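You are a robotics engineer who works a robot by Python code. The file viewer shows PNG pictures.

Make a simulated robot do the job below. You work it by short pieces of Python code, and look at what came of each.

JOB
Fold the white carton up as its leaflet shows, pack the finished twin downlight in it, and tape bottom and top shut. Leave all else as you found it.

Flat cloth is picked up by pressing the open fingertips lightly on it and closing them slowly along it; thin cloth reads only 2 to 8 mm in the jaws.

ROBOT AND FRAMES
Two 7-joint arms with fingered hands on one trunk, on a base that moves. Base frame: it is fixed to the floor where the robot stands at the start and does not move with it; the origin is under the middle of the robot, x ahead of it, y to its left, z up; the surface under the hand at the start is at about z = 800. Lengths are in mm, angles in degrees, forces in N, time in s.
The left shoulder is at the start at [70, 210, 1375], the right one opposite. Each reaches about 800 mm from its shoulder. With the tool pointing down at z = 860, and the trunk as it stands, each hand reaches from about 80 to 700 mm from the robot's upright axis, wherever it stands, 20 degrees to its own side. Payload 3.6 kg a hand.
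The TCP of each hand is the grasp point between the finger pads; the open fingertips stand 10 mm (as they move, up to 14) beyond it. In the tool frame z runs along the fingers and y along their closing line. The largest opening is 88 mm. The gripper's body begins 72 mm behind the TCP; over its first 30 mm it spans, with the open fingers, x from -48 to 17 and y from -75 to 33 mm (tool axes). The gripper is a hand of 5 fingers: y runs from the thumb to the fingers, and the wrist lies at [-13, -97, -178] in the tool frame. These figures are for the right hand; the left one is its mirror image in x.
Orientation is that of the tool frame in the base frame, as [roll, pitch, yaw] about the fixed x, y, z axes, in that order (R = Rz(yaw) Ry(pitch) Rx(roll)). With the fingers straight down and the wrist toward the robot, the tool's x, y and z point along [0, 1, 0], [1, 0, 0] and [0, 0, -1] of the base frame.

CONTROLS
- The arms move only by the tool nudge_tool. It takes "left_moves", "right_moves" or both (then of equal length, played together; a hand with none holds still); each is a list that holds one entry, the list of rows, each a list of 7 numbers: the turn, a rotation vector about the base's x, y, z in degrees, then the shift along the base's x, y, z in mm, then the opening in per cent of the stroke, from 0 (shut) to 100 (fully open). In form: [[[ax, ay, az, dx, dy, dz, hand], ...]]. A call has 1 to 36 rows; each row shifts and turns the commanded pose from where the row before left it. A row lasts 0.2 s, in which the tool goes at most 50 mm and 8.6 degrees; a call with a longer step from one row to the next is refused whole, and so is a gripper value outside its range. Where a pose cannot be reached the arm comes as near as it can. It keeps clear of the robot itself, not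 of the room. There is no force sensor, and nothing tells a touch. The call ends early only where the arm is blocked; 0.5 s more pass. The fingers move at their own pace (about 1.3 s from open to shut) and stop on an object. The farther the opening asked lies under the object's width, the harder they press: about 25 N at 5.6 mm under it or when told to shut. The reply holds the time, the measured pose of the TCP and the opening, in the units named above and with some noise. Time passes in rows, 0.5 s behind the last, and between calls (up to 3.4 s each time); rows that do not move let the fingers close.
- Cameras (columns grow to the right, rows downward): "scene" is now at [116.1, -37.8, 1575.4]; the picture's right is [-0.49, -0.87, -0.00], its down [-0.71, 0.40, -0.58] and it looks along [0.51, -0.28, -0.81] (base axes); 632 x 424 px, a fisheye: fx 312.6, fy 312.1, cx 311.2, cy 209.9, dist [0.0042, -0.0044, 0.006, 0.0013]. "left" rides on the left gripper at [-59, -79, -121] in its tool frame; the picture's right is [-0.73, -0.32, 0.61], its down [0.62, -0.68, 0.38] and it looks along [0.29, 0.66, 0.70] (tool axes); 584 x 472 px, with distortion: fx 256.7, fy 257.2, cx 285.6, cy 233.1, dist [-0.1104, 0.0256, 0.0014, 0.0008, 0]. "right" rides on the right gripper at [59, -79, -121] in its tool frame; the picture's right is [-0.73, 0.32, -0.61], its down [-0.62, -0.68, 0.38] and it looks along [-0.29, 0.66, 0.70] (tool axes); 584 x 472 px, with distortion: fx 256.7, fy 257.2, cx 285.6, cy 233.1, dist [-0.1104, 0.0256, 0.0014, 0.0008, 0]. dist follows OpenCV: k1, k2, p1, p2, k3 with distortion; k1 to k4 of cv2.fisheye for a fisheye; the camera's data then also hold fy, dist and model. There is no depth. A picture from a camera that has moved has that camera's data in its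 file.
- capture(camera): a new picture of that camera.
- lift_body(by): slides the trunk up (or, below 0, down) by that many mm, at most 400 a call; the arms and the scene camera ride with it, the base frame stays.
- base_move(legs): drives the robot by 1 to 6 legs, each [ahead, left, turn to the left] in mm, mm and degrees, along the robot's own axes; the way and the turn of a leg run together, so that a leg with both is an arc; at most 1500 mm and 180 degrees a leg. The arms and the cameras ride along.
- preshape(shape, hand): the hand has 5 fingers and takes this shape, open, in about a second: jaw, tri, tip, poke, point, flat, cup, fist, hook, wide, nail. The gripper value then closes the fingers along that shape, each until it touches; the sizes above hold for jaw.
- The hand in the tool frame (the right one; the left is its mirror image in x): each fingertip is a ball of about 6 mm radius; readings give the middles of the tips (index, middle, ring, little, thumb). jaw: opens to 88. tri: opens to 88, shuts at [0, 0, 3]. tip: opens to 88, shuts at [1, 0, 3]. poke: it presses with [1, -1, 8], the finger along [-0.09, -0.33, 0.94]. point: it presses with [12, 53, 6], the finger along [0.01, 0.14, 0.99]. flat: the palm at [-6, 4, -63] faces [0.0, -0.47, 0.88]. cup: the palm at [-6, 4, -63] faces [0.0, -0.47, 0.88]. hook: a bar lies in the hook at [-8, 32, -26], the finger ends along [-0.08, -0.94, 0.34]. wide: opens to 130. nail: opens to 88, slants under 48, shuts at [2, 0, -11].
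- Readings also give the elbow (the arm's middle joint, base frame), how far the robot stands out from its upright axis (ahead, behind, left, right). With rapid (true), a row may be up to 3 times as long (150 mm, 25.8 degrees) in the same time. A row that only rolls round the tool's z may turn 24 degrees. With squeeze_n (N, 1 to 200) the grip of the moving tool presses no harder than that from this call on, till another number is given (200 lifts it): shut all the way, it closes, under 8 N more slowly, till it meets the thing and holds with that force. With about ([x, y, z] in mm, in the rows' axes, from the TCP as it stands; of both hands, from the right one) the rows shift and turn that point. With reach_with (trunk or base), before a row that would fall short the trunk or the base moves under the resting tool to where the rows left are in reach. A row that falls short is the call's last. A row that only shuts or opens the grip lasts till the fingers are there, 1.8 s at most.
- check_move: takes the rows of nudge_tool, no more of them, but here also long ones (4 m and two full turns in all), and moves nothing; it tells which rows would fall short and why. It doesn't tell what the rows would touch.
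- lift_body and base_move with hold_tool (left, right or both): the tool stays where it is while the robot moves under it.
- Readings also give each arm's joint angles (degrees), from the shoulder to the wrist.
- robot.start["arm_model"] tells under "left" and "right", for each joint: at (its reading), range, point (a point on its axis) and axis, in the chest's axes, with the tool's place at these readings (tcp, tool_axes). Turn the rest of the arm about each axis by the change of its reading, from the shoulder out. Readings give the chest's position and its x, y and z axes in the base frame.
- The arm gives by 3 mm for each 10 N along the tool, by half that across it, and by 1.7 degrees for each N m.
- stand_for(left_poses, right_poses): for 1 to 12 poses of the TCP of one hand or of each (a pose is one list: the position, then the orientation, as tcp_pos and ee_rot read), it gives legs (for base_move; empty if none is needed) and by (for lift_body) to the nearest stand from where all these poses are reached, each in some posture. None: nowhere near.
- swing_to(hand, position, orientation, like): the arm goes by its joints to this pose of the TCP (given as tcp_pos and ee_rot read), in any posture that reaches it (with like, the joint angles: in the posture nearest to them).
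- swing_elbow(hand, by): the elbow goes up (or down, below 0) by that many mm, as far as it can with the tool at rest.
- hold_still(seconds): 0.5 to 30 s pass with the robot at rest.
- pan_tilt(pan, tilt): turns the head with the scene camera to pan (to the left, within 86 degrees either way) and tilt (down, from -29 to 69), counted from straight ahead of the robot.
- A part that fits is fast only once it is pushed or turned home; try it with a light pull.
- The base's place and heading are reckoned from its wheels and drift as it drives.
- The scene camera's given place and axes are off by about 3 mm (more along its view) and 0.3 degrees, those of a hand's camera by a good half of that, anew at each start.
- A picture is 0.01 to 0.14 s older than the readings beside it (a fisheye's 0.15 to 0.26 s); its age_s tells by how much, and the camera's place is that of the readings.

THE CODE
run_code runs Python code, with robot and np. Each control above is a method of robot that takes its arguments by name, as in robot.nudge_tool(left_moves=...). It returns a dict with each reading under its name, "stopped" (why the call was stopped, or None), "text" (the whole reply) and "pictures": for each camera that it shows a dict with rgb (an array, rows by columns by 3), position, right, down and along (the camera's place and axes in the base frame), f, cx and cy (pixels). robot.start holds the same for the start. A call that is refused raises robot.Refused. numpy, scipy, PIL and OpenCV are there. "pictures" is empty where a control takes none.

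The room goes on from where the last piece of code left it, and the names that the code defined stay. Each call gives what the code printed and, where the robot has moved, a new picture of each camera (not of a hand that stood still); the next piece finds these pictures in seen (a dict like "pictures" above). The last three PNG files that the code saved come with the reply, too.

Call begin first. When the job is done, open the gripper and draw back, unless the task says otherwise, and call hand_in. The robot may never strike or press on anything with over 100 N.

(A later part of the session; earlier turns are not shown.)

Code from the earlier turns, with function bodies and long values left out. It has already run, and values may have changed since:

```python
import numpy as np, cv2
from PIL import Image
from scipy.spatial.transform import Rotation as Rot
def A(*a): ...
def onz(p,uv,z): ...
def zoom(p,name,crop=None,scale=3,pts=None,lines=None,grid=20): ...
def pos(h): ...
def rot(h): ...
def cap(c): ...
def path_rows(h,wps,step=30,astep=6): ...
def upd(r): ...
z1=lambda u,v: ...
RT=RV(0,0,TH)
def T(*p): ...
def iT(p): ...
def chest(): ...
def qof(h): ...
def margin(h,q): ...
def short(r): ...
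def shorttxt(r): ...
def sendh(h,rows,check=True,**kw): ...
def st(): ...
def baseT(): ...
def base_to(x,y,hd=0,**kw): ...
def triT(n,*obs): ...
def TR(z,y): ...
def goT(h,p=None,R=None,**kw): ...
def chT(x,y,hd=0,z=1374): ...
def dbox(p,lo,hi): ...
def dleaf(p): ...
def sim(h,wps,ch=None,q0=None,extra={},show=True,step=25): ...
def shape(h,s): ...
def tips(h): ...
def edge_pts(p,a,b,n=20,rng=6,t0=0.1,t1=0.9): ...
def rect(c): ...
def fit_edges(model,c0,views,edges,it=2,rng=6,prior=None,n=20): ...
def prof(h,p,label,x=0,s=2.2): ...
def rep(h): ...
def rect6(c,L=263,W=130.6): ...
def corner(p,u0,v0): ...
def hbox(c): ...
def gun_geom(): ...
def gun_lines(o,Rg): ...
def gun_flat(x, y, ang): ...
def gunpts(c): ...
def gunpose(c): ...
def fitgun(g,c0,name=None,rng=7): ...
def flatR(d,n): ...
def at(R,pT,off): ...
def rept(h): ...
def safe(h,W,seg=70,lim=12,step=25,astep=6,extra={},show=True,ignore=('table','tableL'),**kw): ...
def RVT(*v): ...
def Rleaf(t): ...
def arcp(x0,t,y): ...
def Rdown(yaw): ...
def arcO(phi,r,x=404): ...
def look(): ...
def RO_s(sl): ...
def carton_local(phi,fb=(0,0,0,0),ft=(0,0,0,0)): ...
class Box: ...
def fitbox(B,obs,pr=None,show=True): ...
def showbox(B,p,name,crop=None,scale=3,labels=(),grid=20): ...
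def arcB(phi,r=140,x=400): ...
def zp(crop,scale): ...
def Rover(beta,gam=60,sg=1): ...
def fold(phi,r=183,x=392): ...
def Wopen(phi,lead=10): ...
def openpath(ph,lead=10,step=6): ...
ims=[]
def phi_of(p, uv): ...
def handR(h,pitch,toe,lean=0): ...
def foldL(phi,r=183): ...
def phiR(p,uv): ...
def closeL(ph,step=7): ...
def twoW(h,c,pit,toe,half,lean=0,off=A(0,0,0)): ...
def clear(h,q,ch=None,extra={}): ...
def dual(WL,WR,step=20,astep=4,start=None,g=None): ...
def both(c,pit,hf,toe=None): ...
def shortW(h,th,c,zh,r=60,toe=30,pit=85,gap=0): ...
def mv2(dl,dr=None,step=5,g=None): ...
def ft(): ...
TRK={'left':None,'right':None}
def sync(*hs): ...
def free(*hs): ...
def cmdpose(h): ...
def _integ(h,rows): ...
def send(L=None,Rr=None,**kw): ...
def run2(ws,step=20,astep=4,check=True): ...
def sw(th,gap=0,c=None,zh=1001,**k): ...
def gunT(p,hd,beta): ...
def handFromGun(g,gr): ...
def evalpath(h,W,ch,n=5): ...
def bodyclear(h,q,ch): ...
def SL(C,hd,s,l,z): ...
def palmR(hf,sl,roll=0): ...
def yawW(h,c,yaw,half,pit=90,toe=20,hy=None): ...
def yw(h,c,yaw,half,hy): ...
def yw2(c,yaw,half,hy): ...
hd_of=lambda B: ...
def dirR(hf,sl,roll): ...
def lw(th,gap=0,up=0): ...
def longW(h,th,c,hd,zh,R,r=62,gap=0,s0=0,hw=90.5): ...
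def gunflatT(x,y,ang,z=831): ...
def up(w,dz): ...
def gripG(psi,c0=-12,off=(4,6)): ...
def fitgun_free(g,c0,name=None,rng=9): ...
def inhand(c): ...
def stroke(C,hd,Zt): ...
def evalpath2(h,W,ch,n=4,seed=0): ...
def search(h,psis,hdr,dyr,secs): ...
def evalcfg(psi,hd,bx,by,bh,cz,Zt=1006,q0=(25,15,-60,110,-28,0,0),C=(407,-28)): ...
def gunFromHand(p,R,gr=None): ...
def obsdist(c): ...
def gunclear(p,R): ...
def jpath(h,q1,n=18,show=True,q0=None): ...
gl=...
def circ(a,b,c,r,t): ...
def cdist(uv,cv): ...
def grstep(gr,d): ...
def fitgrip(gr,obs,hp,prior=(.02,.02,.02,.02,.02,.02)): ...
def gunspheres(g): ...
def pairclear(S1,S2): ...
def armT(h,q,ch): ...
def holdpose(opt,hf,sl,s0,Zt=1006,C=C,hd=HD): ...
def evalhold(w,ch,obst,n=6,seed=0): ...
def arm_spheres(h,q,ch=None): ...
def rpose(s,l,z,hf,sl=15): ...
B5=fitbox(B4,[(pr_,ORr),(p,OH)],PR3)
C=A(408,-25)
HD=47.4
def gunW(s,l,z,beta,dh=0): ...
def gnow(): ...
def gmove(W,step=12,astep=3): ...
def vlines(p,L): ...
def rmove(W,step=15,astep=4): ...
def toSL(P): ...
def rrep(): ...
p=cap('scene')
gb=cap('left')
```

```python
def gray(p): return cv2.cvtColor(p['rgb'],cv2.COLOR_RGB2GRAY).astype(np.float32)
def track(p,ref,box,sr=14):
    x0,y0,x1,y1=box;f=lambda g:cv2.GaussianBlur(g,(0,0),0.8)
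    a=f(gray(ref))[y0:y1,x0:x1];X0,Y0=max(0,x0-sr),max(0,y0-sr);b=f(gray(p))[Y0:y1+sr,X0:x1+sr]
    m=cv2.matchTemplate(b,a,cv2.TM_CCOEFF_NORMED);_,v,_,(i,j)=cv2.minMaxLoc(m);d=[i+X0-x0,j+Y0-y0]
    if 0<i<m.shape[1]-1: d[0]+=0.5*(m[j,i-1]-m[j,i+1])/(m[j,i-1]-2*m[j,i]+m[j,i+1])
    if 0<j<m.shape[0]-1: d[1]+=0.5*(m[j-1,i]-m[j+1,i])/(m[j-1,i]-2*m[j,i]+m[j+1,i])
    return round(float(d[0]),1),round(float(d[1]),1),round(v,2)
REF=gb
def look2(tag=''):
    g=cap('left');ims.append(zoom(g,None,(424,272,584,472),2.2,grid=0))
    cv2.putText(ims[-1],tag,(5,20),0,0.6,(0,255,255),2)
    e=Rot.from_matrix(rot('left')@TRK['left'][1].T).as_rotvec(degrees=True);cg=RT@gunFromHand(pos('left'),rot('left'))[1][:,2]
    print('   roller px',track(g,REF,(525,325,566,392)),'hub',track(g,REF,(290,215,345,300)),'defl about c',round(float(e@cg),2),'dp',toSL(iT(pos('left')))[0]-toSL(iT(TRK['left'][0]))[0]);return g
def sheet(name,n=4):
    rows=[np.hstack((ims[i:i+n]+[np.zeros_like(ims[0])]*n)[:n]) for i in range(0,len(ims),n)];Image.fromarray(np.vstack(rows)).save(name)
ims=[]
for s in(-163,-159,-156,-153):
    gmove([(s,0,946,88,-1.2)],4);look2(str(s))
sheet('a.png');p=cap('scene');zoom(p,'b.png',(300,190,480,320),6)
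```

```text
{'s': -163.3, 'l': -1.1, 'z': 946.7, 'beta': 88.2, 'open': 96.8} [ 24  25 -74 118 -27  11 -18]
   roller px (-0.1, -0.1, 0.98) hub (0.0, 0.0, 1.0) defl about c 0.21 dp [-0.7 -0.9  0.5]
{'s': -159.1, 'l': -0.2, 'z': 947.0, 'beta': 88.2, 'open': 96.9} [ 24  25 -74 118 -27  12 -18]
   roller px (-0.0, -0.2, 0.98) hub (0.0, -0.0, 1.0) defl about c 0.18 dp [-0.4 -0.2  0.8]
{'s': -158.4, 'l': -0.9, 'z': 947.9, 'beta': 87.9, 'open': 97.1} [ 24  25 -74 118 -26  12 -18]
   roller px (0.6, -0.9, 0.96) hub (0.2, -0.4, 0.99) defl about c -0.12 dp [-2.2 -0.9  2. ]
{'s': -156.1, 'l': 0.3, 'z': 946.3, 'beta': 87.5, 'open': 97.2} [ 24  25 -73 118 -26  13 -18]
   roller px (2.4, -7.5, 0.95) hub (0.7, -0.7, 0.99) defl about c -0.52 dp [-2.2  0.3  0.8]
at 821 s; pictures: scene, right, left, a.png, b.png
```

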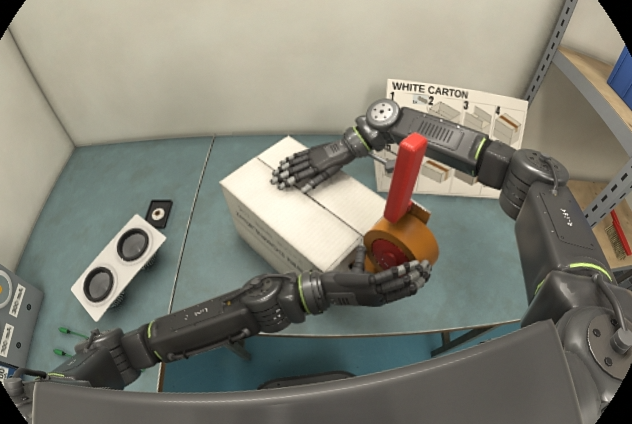

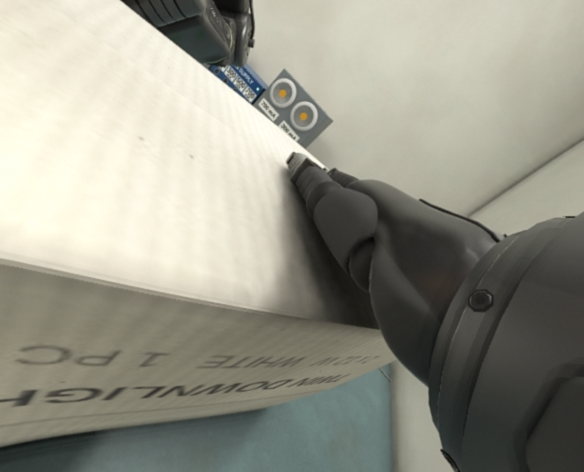

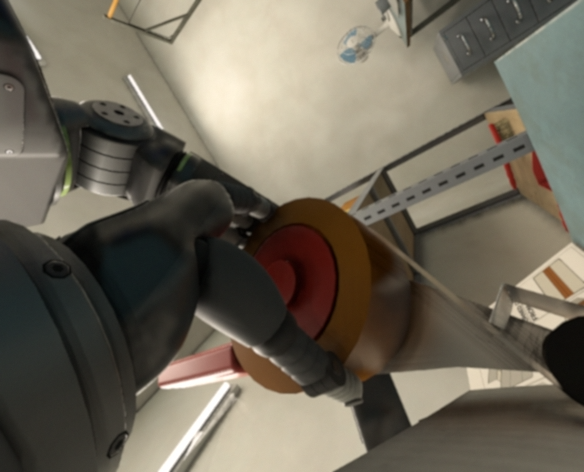

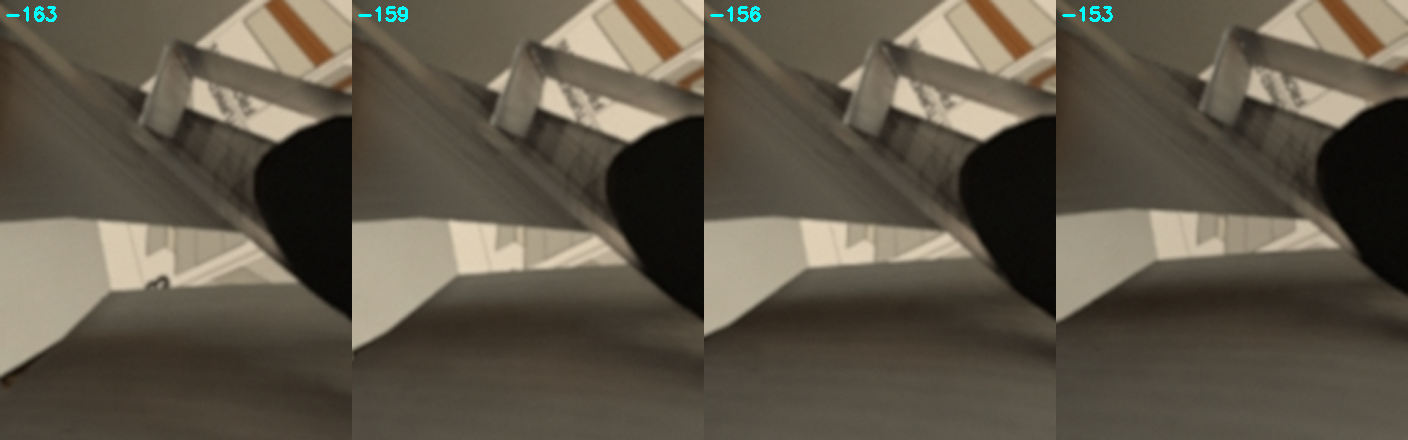

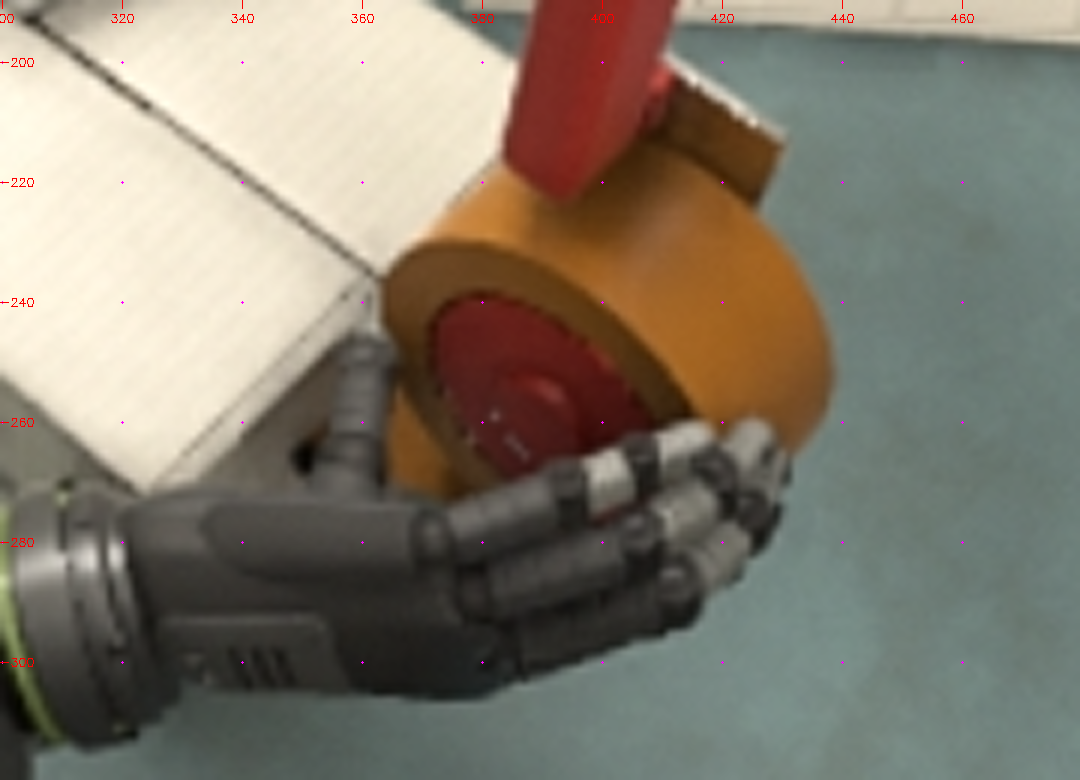

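```python
ims=[]
for z in(954,966):
    gmove([(-153,0,z,88,-1.2)],3);look2(str(z))
sheet('a.png',2);p=cap('scene');zoom(p,'b.png',(300,190,480,320),6)
```

```text
{'s': -155.4, 'l': -0.4, 'z': 954.5, 'beta': 87.5, 'open': 97.2} [ 25  26 -74 119 -26  11 -17]
   roller px (2.9, -8.2, 0.95) hub (0.9, -0.9, 0.98) defl about c -0.52 dp [-1.5 -0.4  1. ]
{'s': -156.6, 'l': 0.2, 'z': 966.3, 'beta': 87.4, 'open': 96.4} [ 26  26 -74 121 -26   9 -16]
   roller px (2.8, -6.8, 0.96) hub (1.5, -0.7, 0.98) defl about c -0.63 dp [-2.5  0.2  0.9]
at 824 s; pictures: scene, left, a.png, b.png
```

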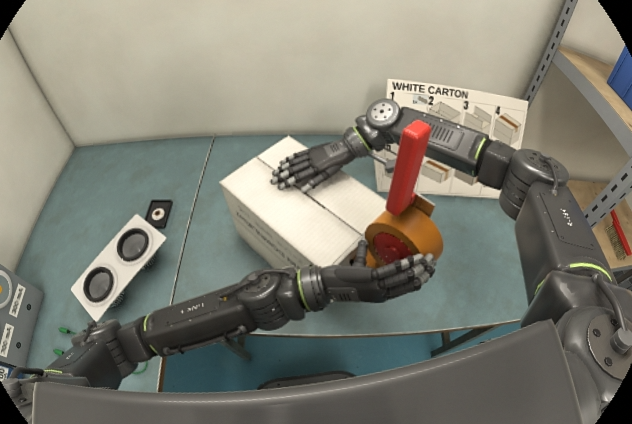

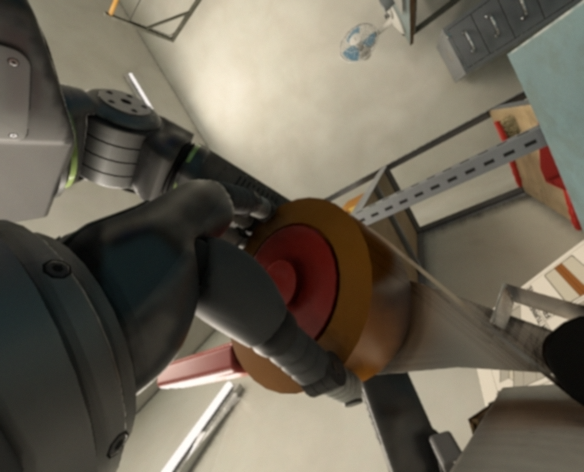

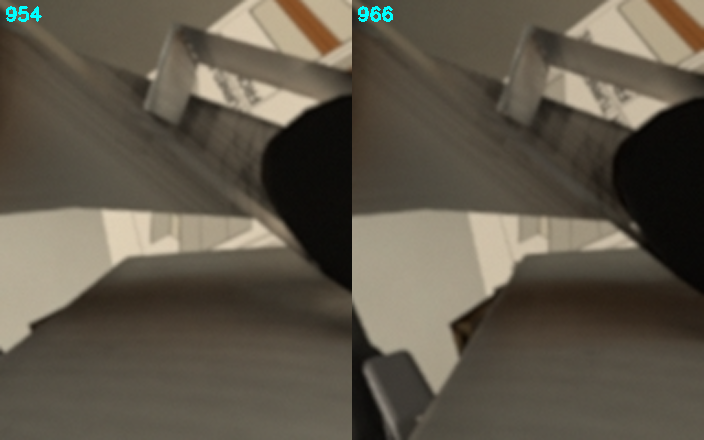

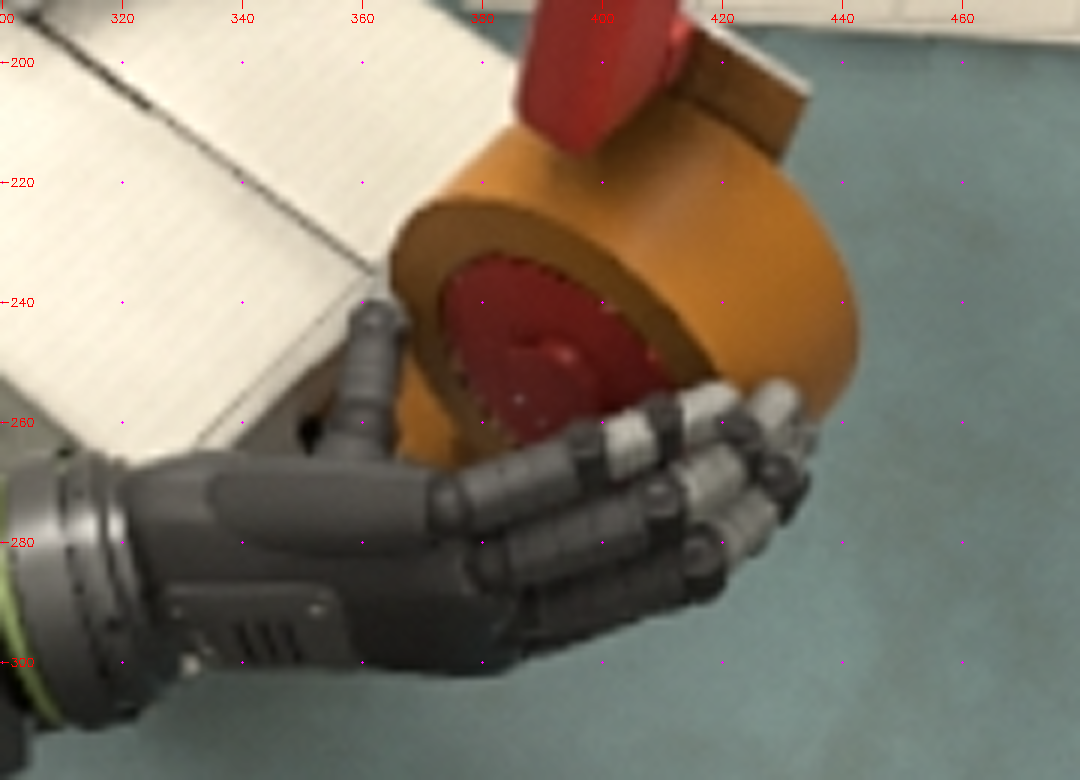

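```python
ims=[]
for z in(982,996):
    gmove([(-153,0,z,88,-1.2)],3);look2(str(z))
sheet('a.png',2);p=cap('scene');zoom(p,'b.png',(300,190,480,320),6);pr_=cap('right');zoom(pr_,'c.png',None,1.5)
```

```text
{'s': -156.5, 'l': -1.0, 'z': 983.2, 'beta': 87.4, 'open': 96.4} [ 29  26 -75 123 -25   6 -14]
   roller px (2.4, -7.4, 0.95) hub (1.4, -1.3, 0.96) defl about c -0.63 dp [-2.4 -1.   1.8]
{'s': -156.3, 'l': -0.9, 'z': 995.9, 'beta': 87.4, 'open': 96.4} [ 32  26 -76 125 -24   3 -13]
   roller px (2.9, -5.9, 0.96) hub (1.5, -0.8, 0.95) defl about c -0.63 dp [-2.2 -0.9  0.5]
at 827 s; pictures: scene, left, a.png, b.png, c.png
```

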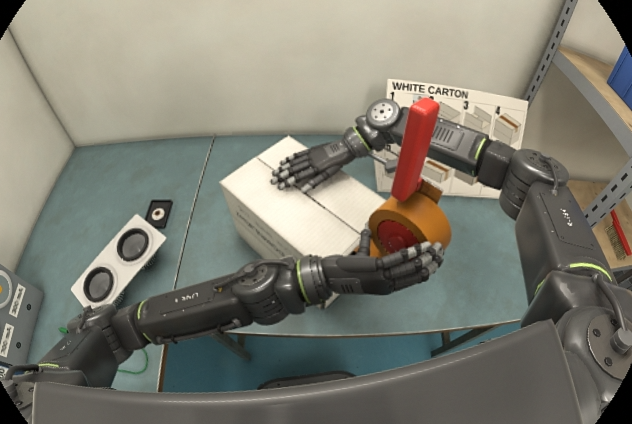

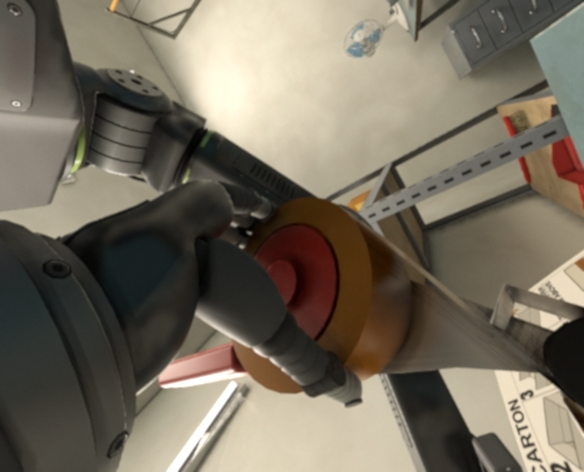

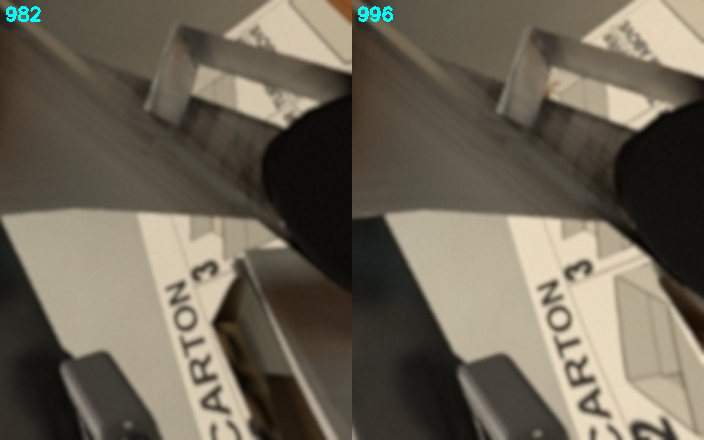

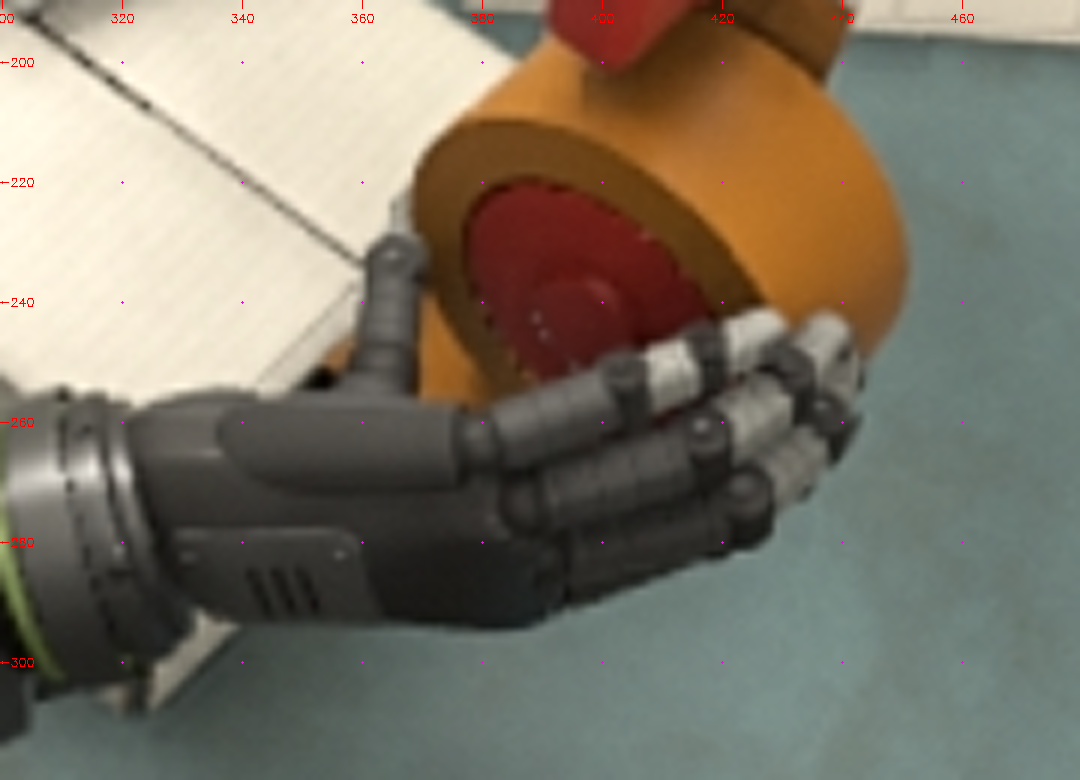

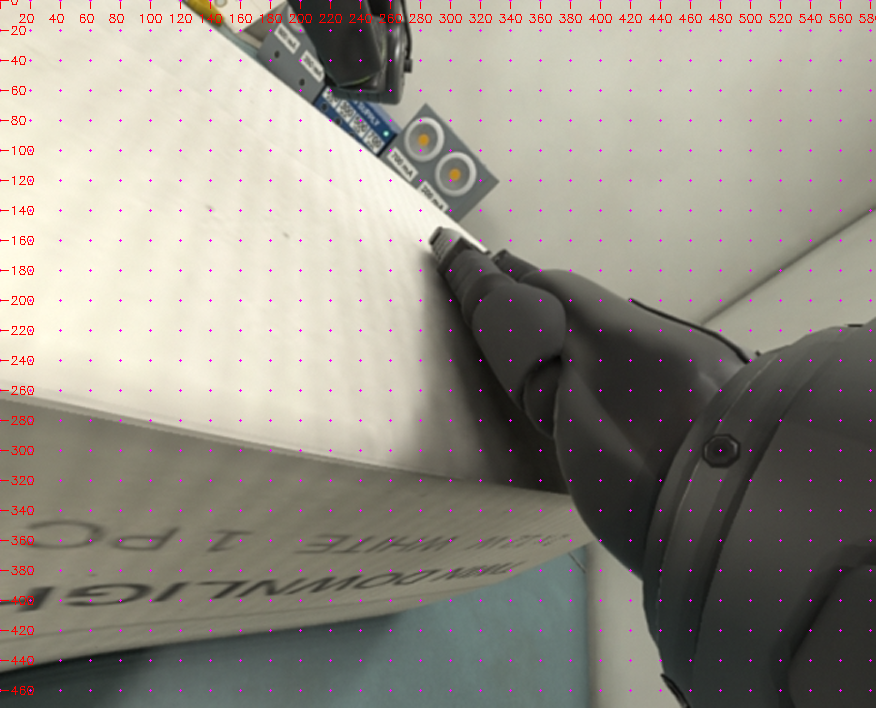

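```python
ims=[]
gmove([(-153,0,1000,84,-1.2),(-152.3,0,1004,74,-1),(-150.5,0,1007.5,60,-0.5)],3,2);look2('45')
sheet('a.png',1);p=cap('scene');zoom(p,'b.png',(280,150,460,320),6)
```

```text
{'s': -153.3, 'l': 1.1, 'z': 1009.8, 'beta': 59.7, 'open': 95.8} [ 16  23 -58 122 -12  15  -6]
   roller px (1.9, -0.7, 0.95) hub (2.0, -0.2, 0.95) defl about c -0.31 dp [-2.1  1.1  2.3]
at 832 s; pictures: scene, right, left, a.png, b.png
```

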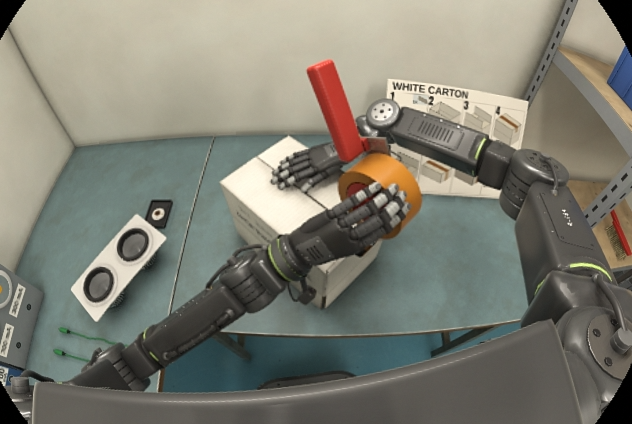

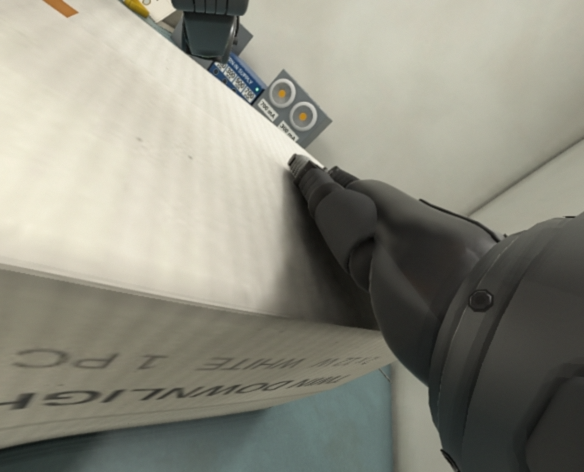

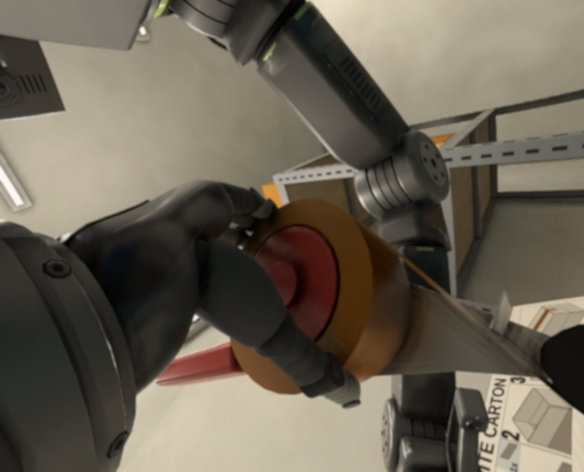

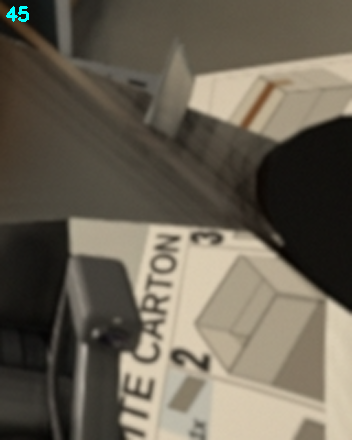

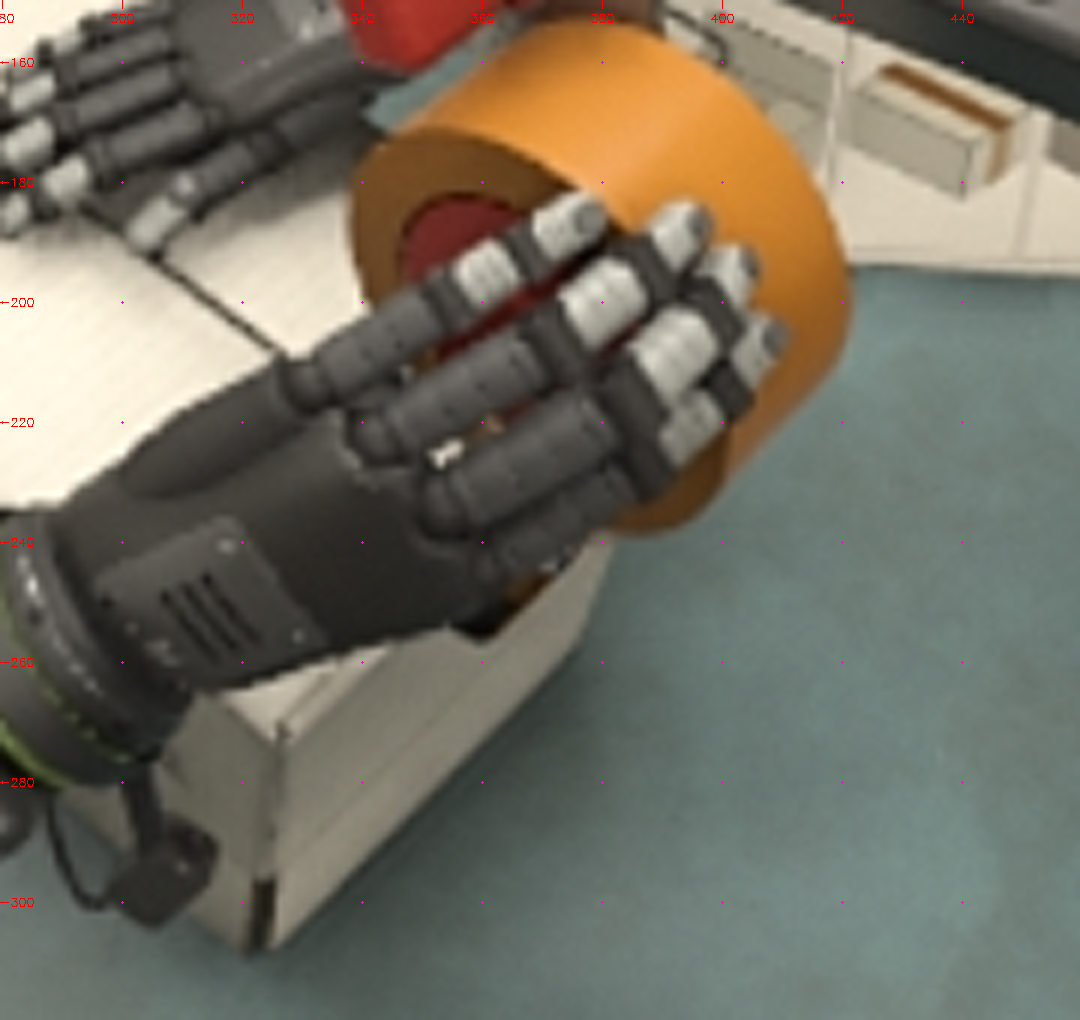

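```python
pr_=cap('right');zoom(pr_,'a.png',(0,0,200,120),6)
for uv in((41,0),(66,16.5),(78,13),(64,0)):
    print(uv,[toSL(iT(onz(pr_,uv,z)))[0].tolist() for z in(1002.5,1005)])
print(toSL(iT(pr_['position'])))
g=cap('left');zoom(g,'b.png',(400,230,584,472),4)
```

```text
(41, 0) [[-126.9, 1.7, 1002.5], [-124.9, -5.9, 1005.0]]
(66, 16.5) [[-120.6, 2.9, 1002.5], [-119.0, -4.8, 1005.0]]
(78, 13) [[-120.2, 15.2, 1002.5], [-118.7, 6.8, 1005.0]]
(64, 0) [[-125.5, 18.2, 1002.5], [-123.7, 9.6, 1005.0]]
[[ -94.1 -126.6 1044.6]]
at 832 s; pictures: a.png, b.png
```

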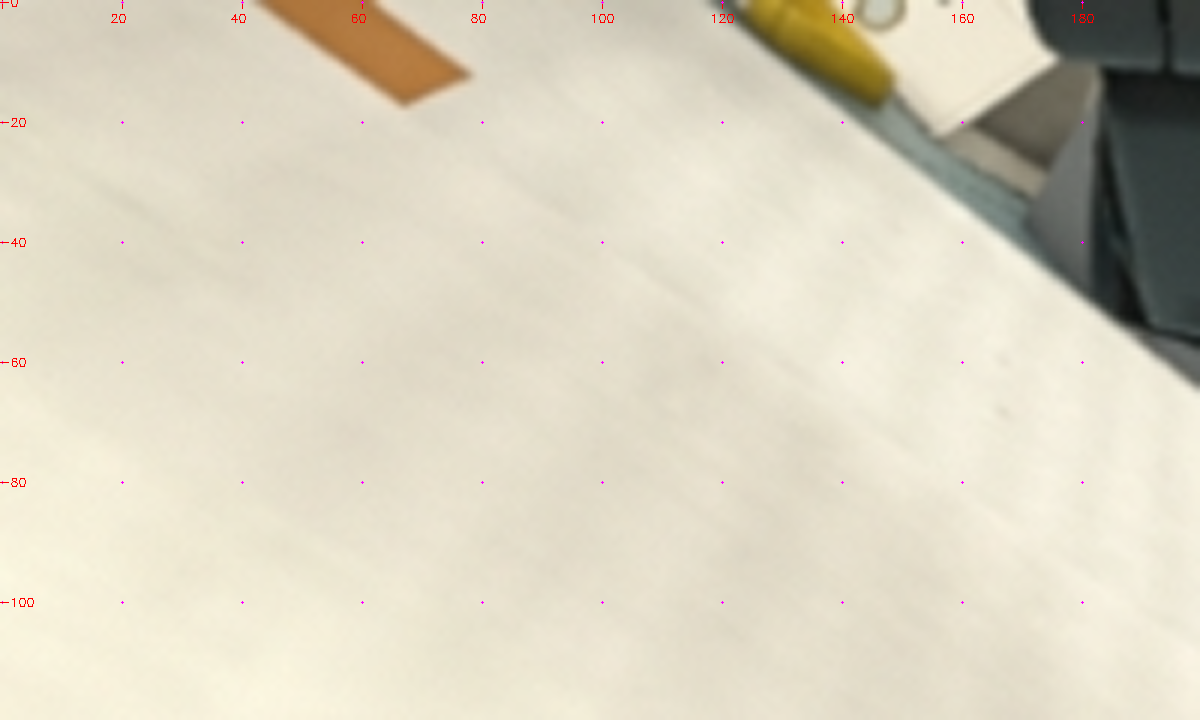

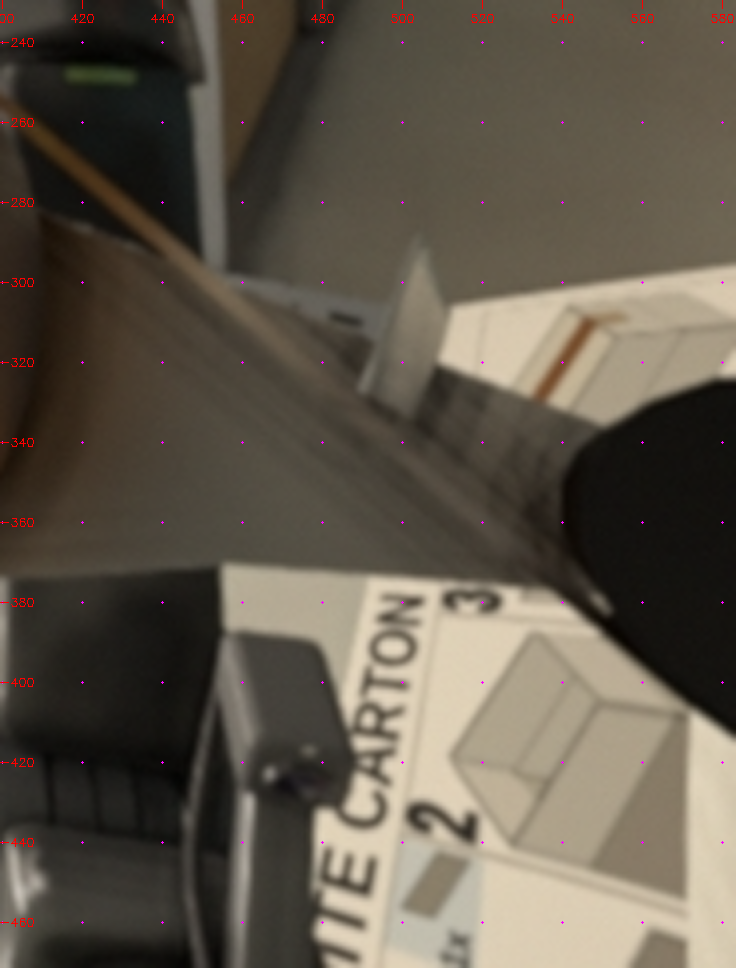

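```python
def look3(tag=''):
    g=cap('left');r=cap('right');ims.append(zoom(r,None,(0,0,300,200),2,grid=0));cv2.putText(ims[-1],tag,(5,390),0,0.7,(255,0,0),2)
    e=Rot.from_matrix(rot('left')@TRK['left'][1].T).as_rotvec(degrees=True);a=np.radians(HD);e=iT(e);e=A(e[:2]@A(np.cos(a),np.sin(a)),e[:2]@A(-np.sin(a),np.cos(a)),e[2])
    print('   roller px',track(g,REF,(525,325,566,392)),'hub',track(g,REF,(290,215,345,300)),'rot s,l,z',e.round(2),'dp',toSL(iT(pos('left')))[0]-toSL(iT(TRK['left'][0]))[0]);return g
ims=[]
gmove([(-147,0,1010,60),(-142,0,1011.5,60),(-134,0,1012,60)],3,2);look3('-134')
gmove([(-118,0,1012,60)],3,2);look3('-118')
gmove([(-100,0,1012,60)],3,2);look3('-100')
sheet('a.png',2);p=cap('scene');zoom(p,'b.png',(280,150,460,320),6);rrep()
```

```text
{'s': -135.7, 'l': -0.1, 'z': 1013.9, 'beta': 59.9, 'open': 96.5} [ 18  24 -56 122 -11  16  -5]
   roller px (-6.0, 10.1, 0.94) hub (-0.2, 1.2, 0.94) rot s,l,z [-0.32  0.08 -0.3 ] dp [-1.5  0.6  1.8]
{'s': -118.5, 'l': -0.3, 'z': 1015.1, 'beta': 59.9, 'open': 97.0} [ 19  26 -55 121 -10  18  -4]
   roller px (-4.0, 1.1, 0.94) hub (0.4, 0.5, 0.93) rot s,l,z [-0.4   0.08 -0.16] dp [-0.4  0.5  3. ]
{'s': -101.8, 'l': -1.8, 'z': 1014.4, 'beta': 59.8, 'open': 95.8} [ 20  27 -54 119  -9  20  -3]
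   roller px (-3.2, -2.6, 0.92) hub (0.6, 0.7, 0.93) rot s,l,z [-0.41  0.18 -0.16] dp [-1.4 -1.   2.3]
Rtips [[35.2, 15.3, 1007.2], [57.2, 14.3, 1007.0], [69.9, 0.1, 1008.6], [75.8, -27.3, 1009.8], [-3.4, -6.9, 1012.6]] [ 69  37 -86  74 136 -60 -87] armclr 62
at 838 s; pictures: scene, left, a.png, b.png
```

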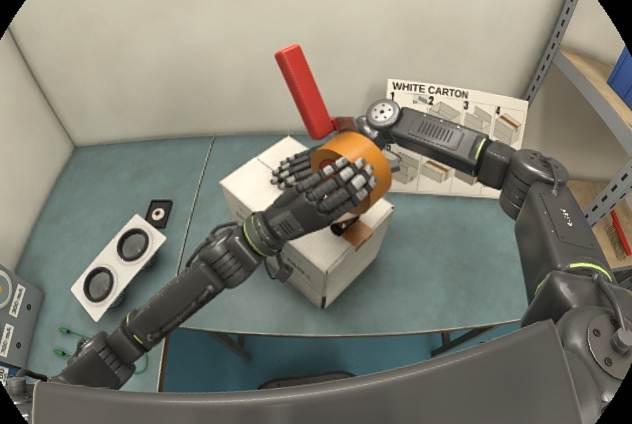

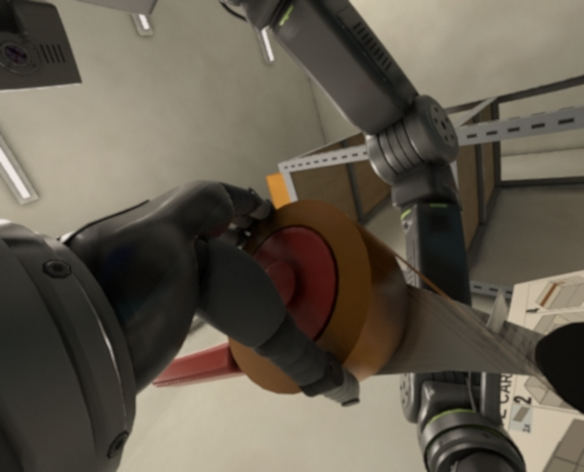

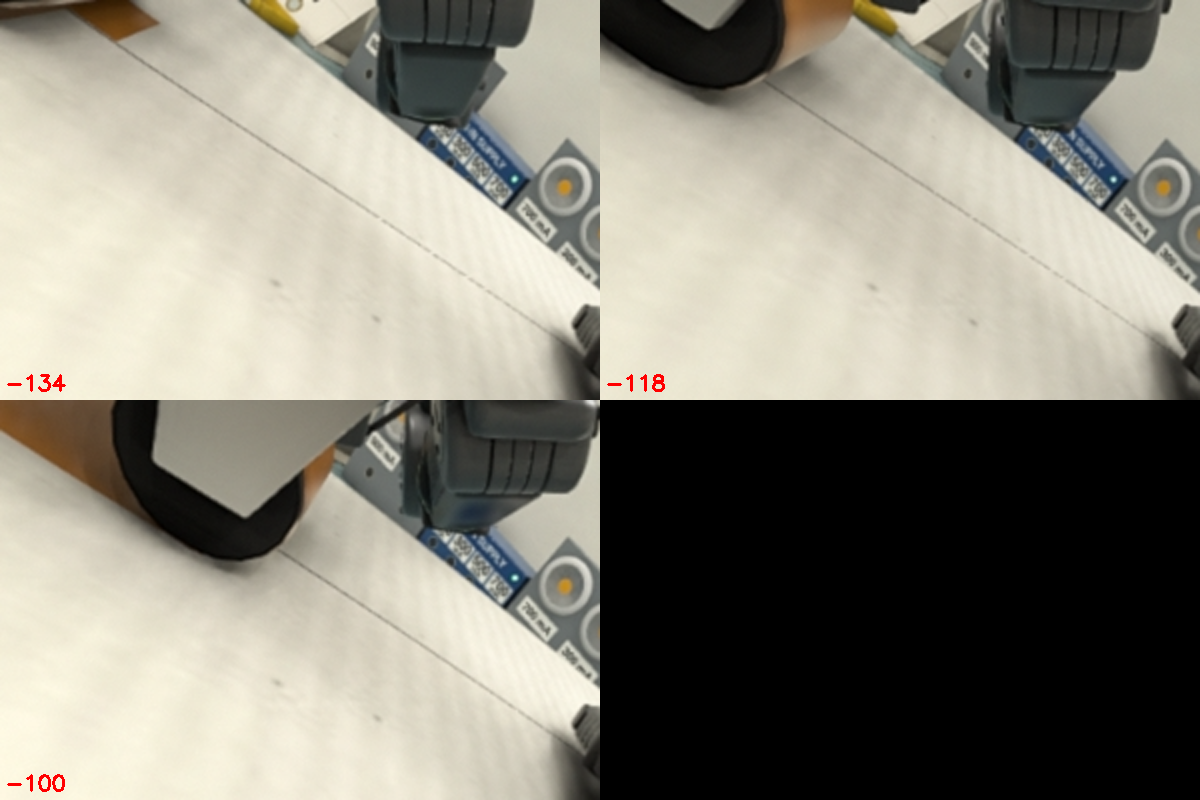

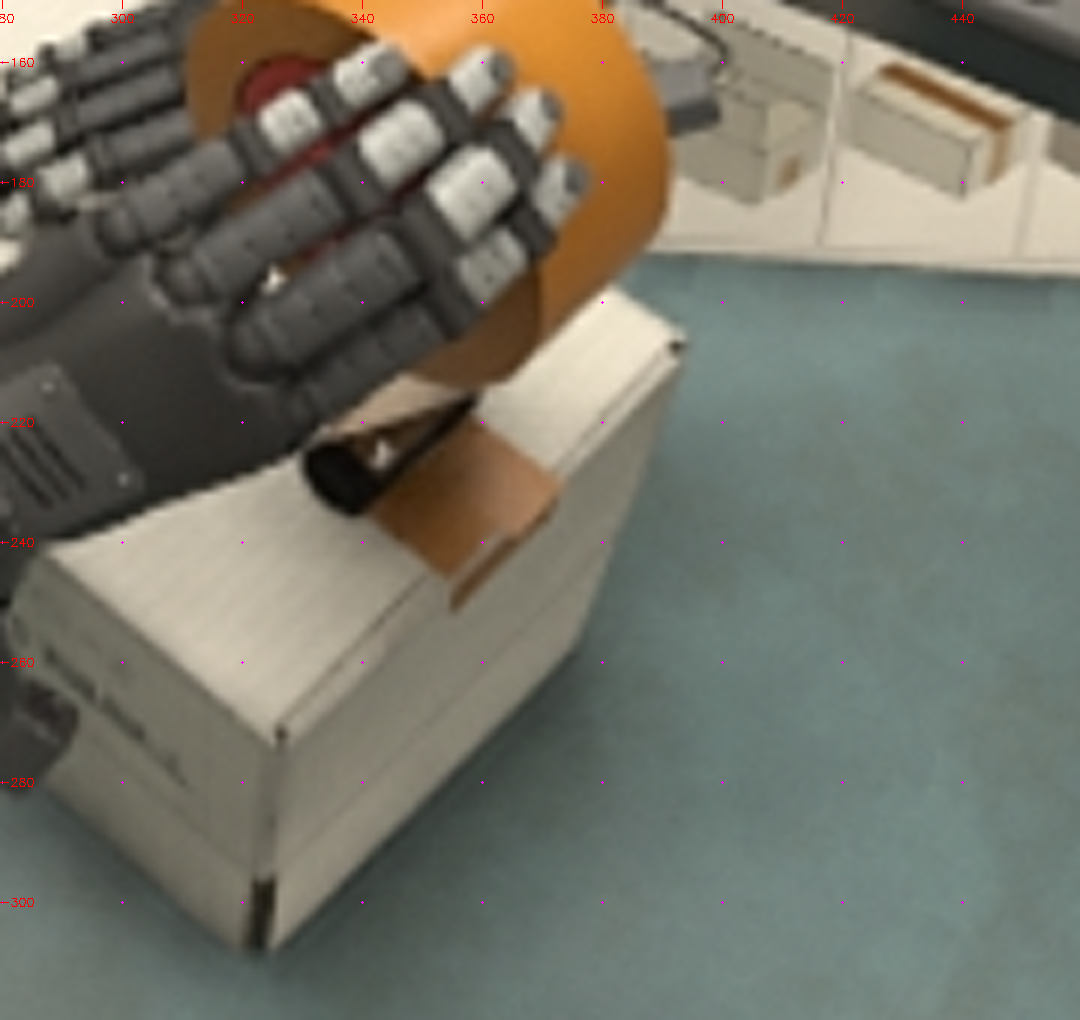

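```python
ims=[]
gmove([(-55,0,1012,60)],4,2);look3('-55')
rmove([(55,12,1022,110,11)],4);p0=cap('scene');zoom(p0,'c.png',(200,100,460,320),4)
rmove([(25,-64,1022,102,20)],12)
rmove([(25,-64,1008,102,20),(25,-64,999,102,20)],3);look3('moved')
sheet('a.png',2);p=cap('scene');zoom(p,'b.png',(200,100,460,320),4)
```

```text
{'s': -57.9, 'l': -0.9, 'z': 1014.8, 'beta': 59.8, 'open': 95.8} [ 23  30 -51 115  -6  25   1]
   roller px (-1.7, 1.3, 0.87) hub (0.2, 1.3, 0.93) rot s,l,z [-0.41  0.18 -0.16] dp [-2.5  0.   2.7]
Rtips [[35.1, 13.0, 1024.1], [53.8, 7.4, 1012.7], [69.0, -1.9, 1024.8], [76.0, -29.4, 1027.2], [-3.1, -9.1, 1031.9]] [ 74  38 -89  76 134 -60 -83] armclr 21
Rtips [[5.9, -61.2, 1023.1], [26.9, -65.2, 1019.8], [37.4, -80.8, 1023.6], [40.7, -108.3, 1029.4], [-34.2, -76.1, 1036.7]] [ 78  47 -92  80 128 -61 -76] armclr 34
Rtips [[7.5, -61.1, 1009.7], [28.5, -63.0, 1008.4], [38.0, -81.6, 1009.0], [41.2, -109.3, 1014.4], [-33.7, -77.2, 1021.0]] [ 76  46 -90  78 129 -60 -79] armclr 38
   roller px (-5.7, 4.1, 0.92) hub (-0.9, 1.8, 0.94) rot s,l,z [-0.3  -0.11 -0.2 ] dp [-2.   0.6  2.2]
at 847 s; pictures: scene, right, left, c.png, a.png, b.png
```

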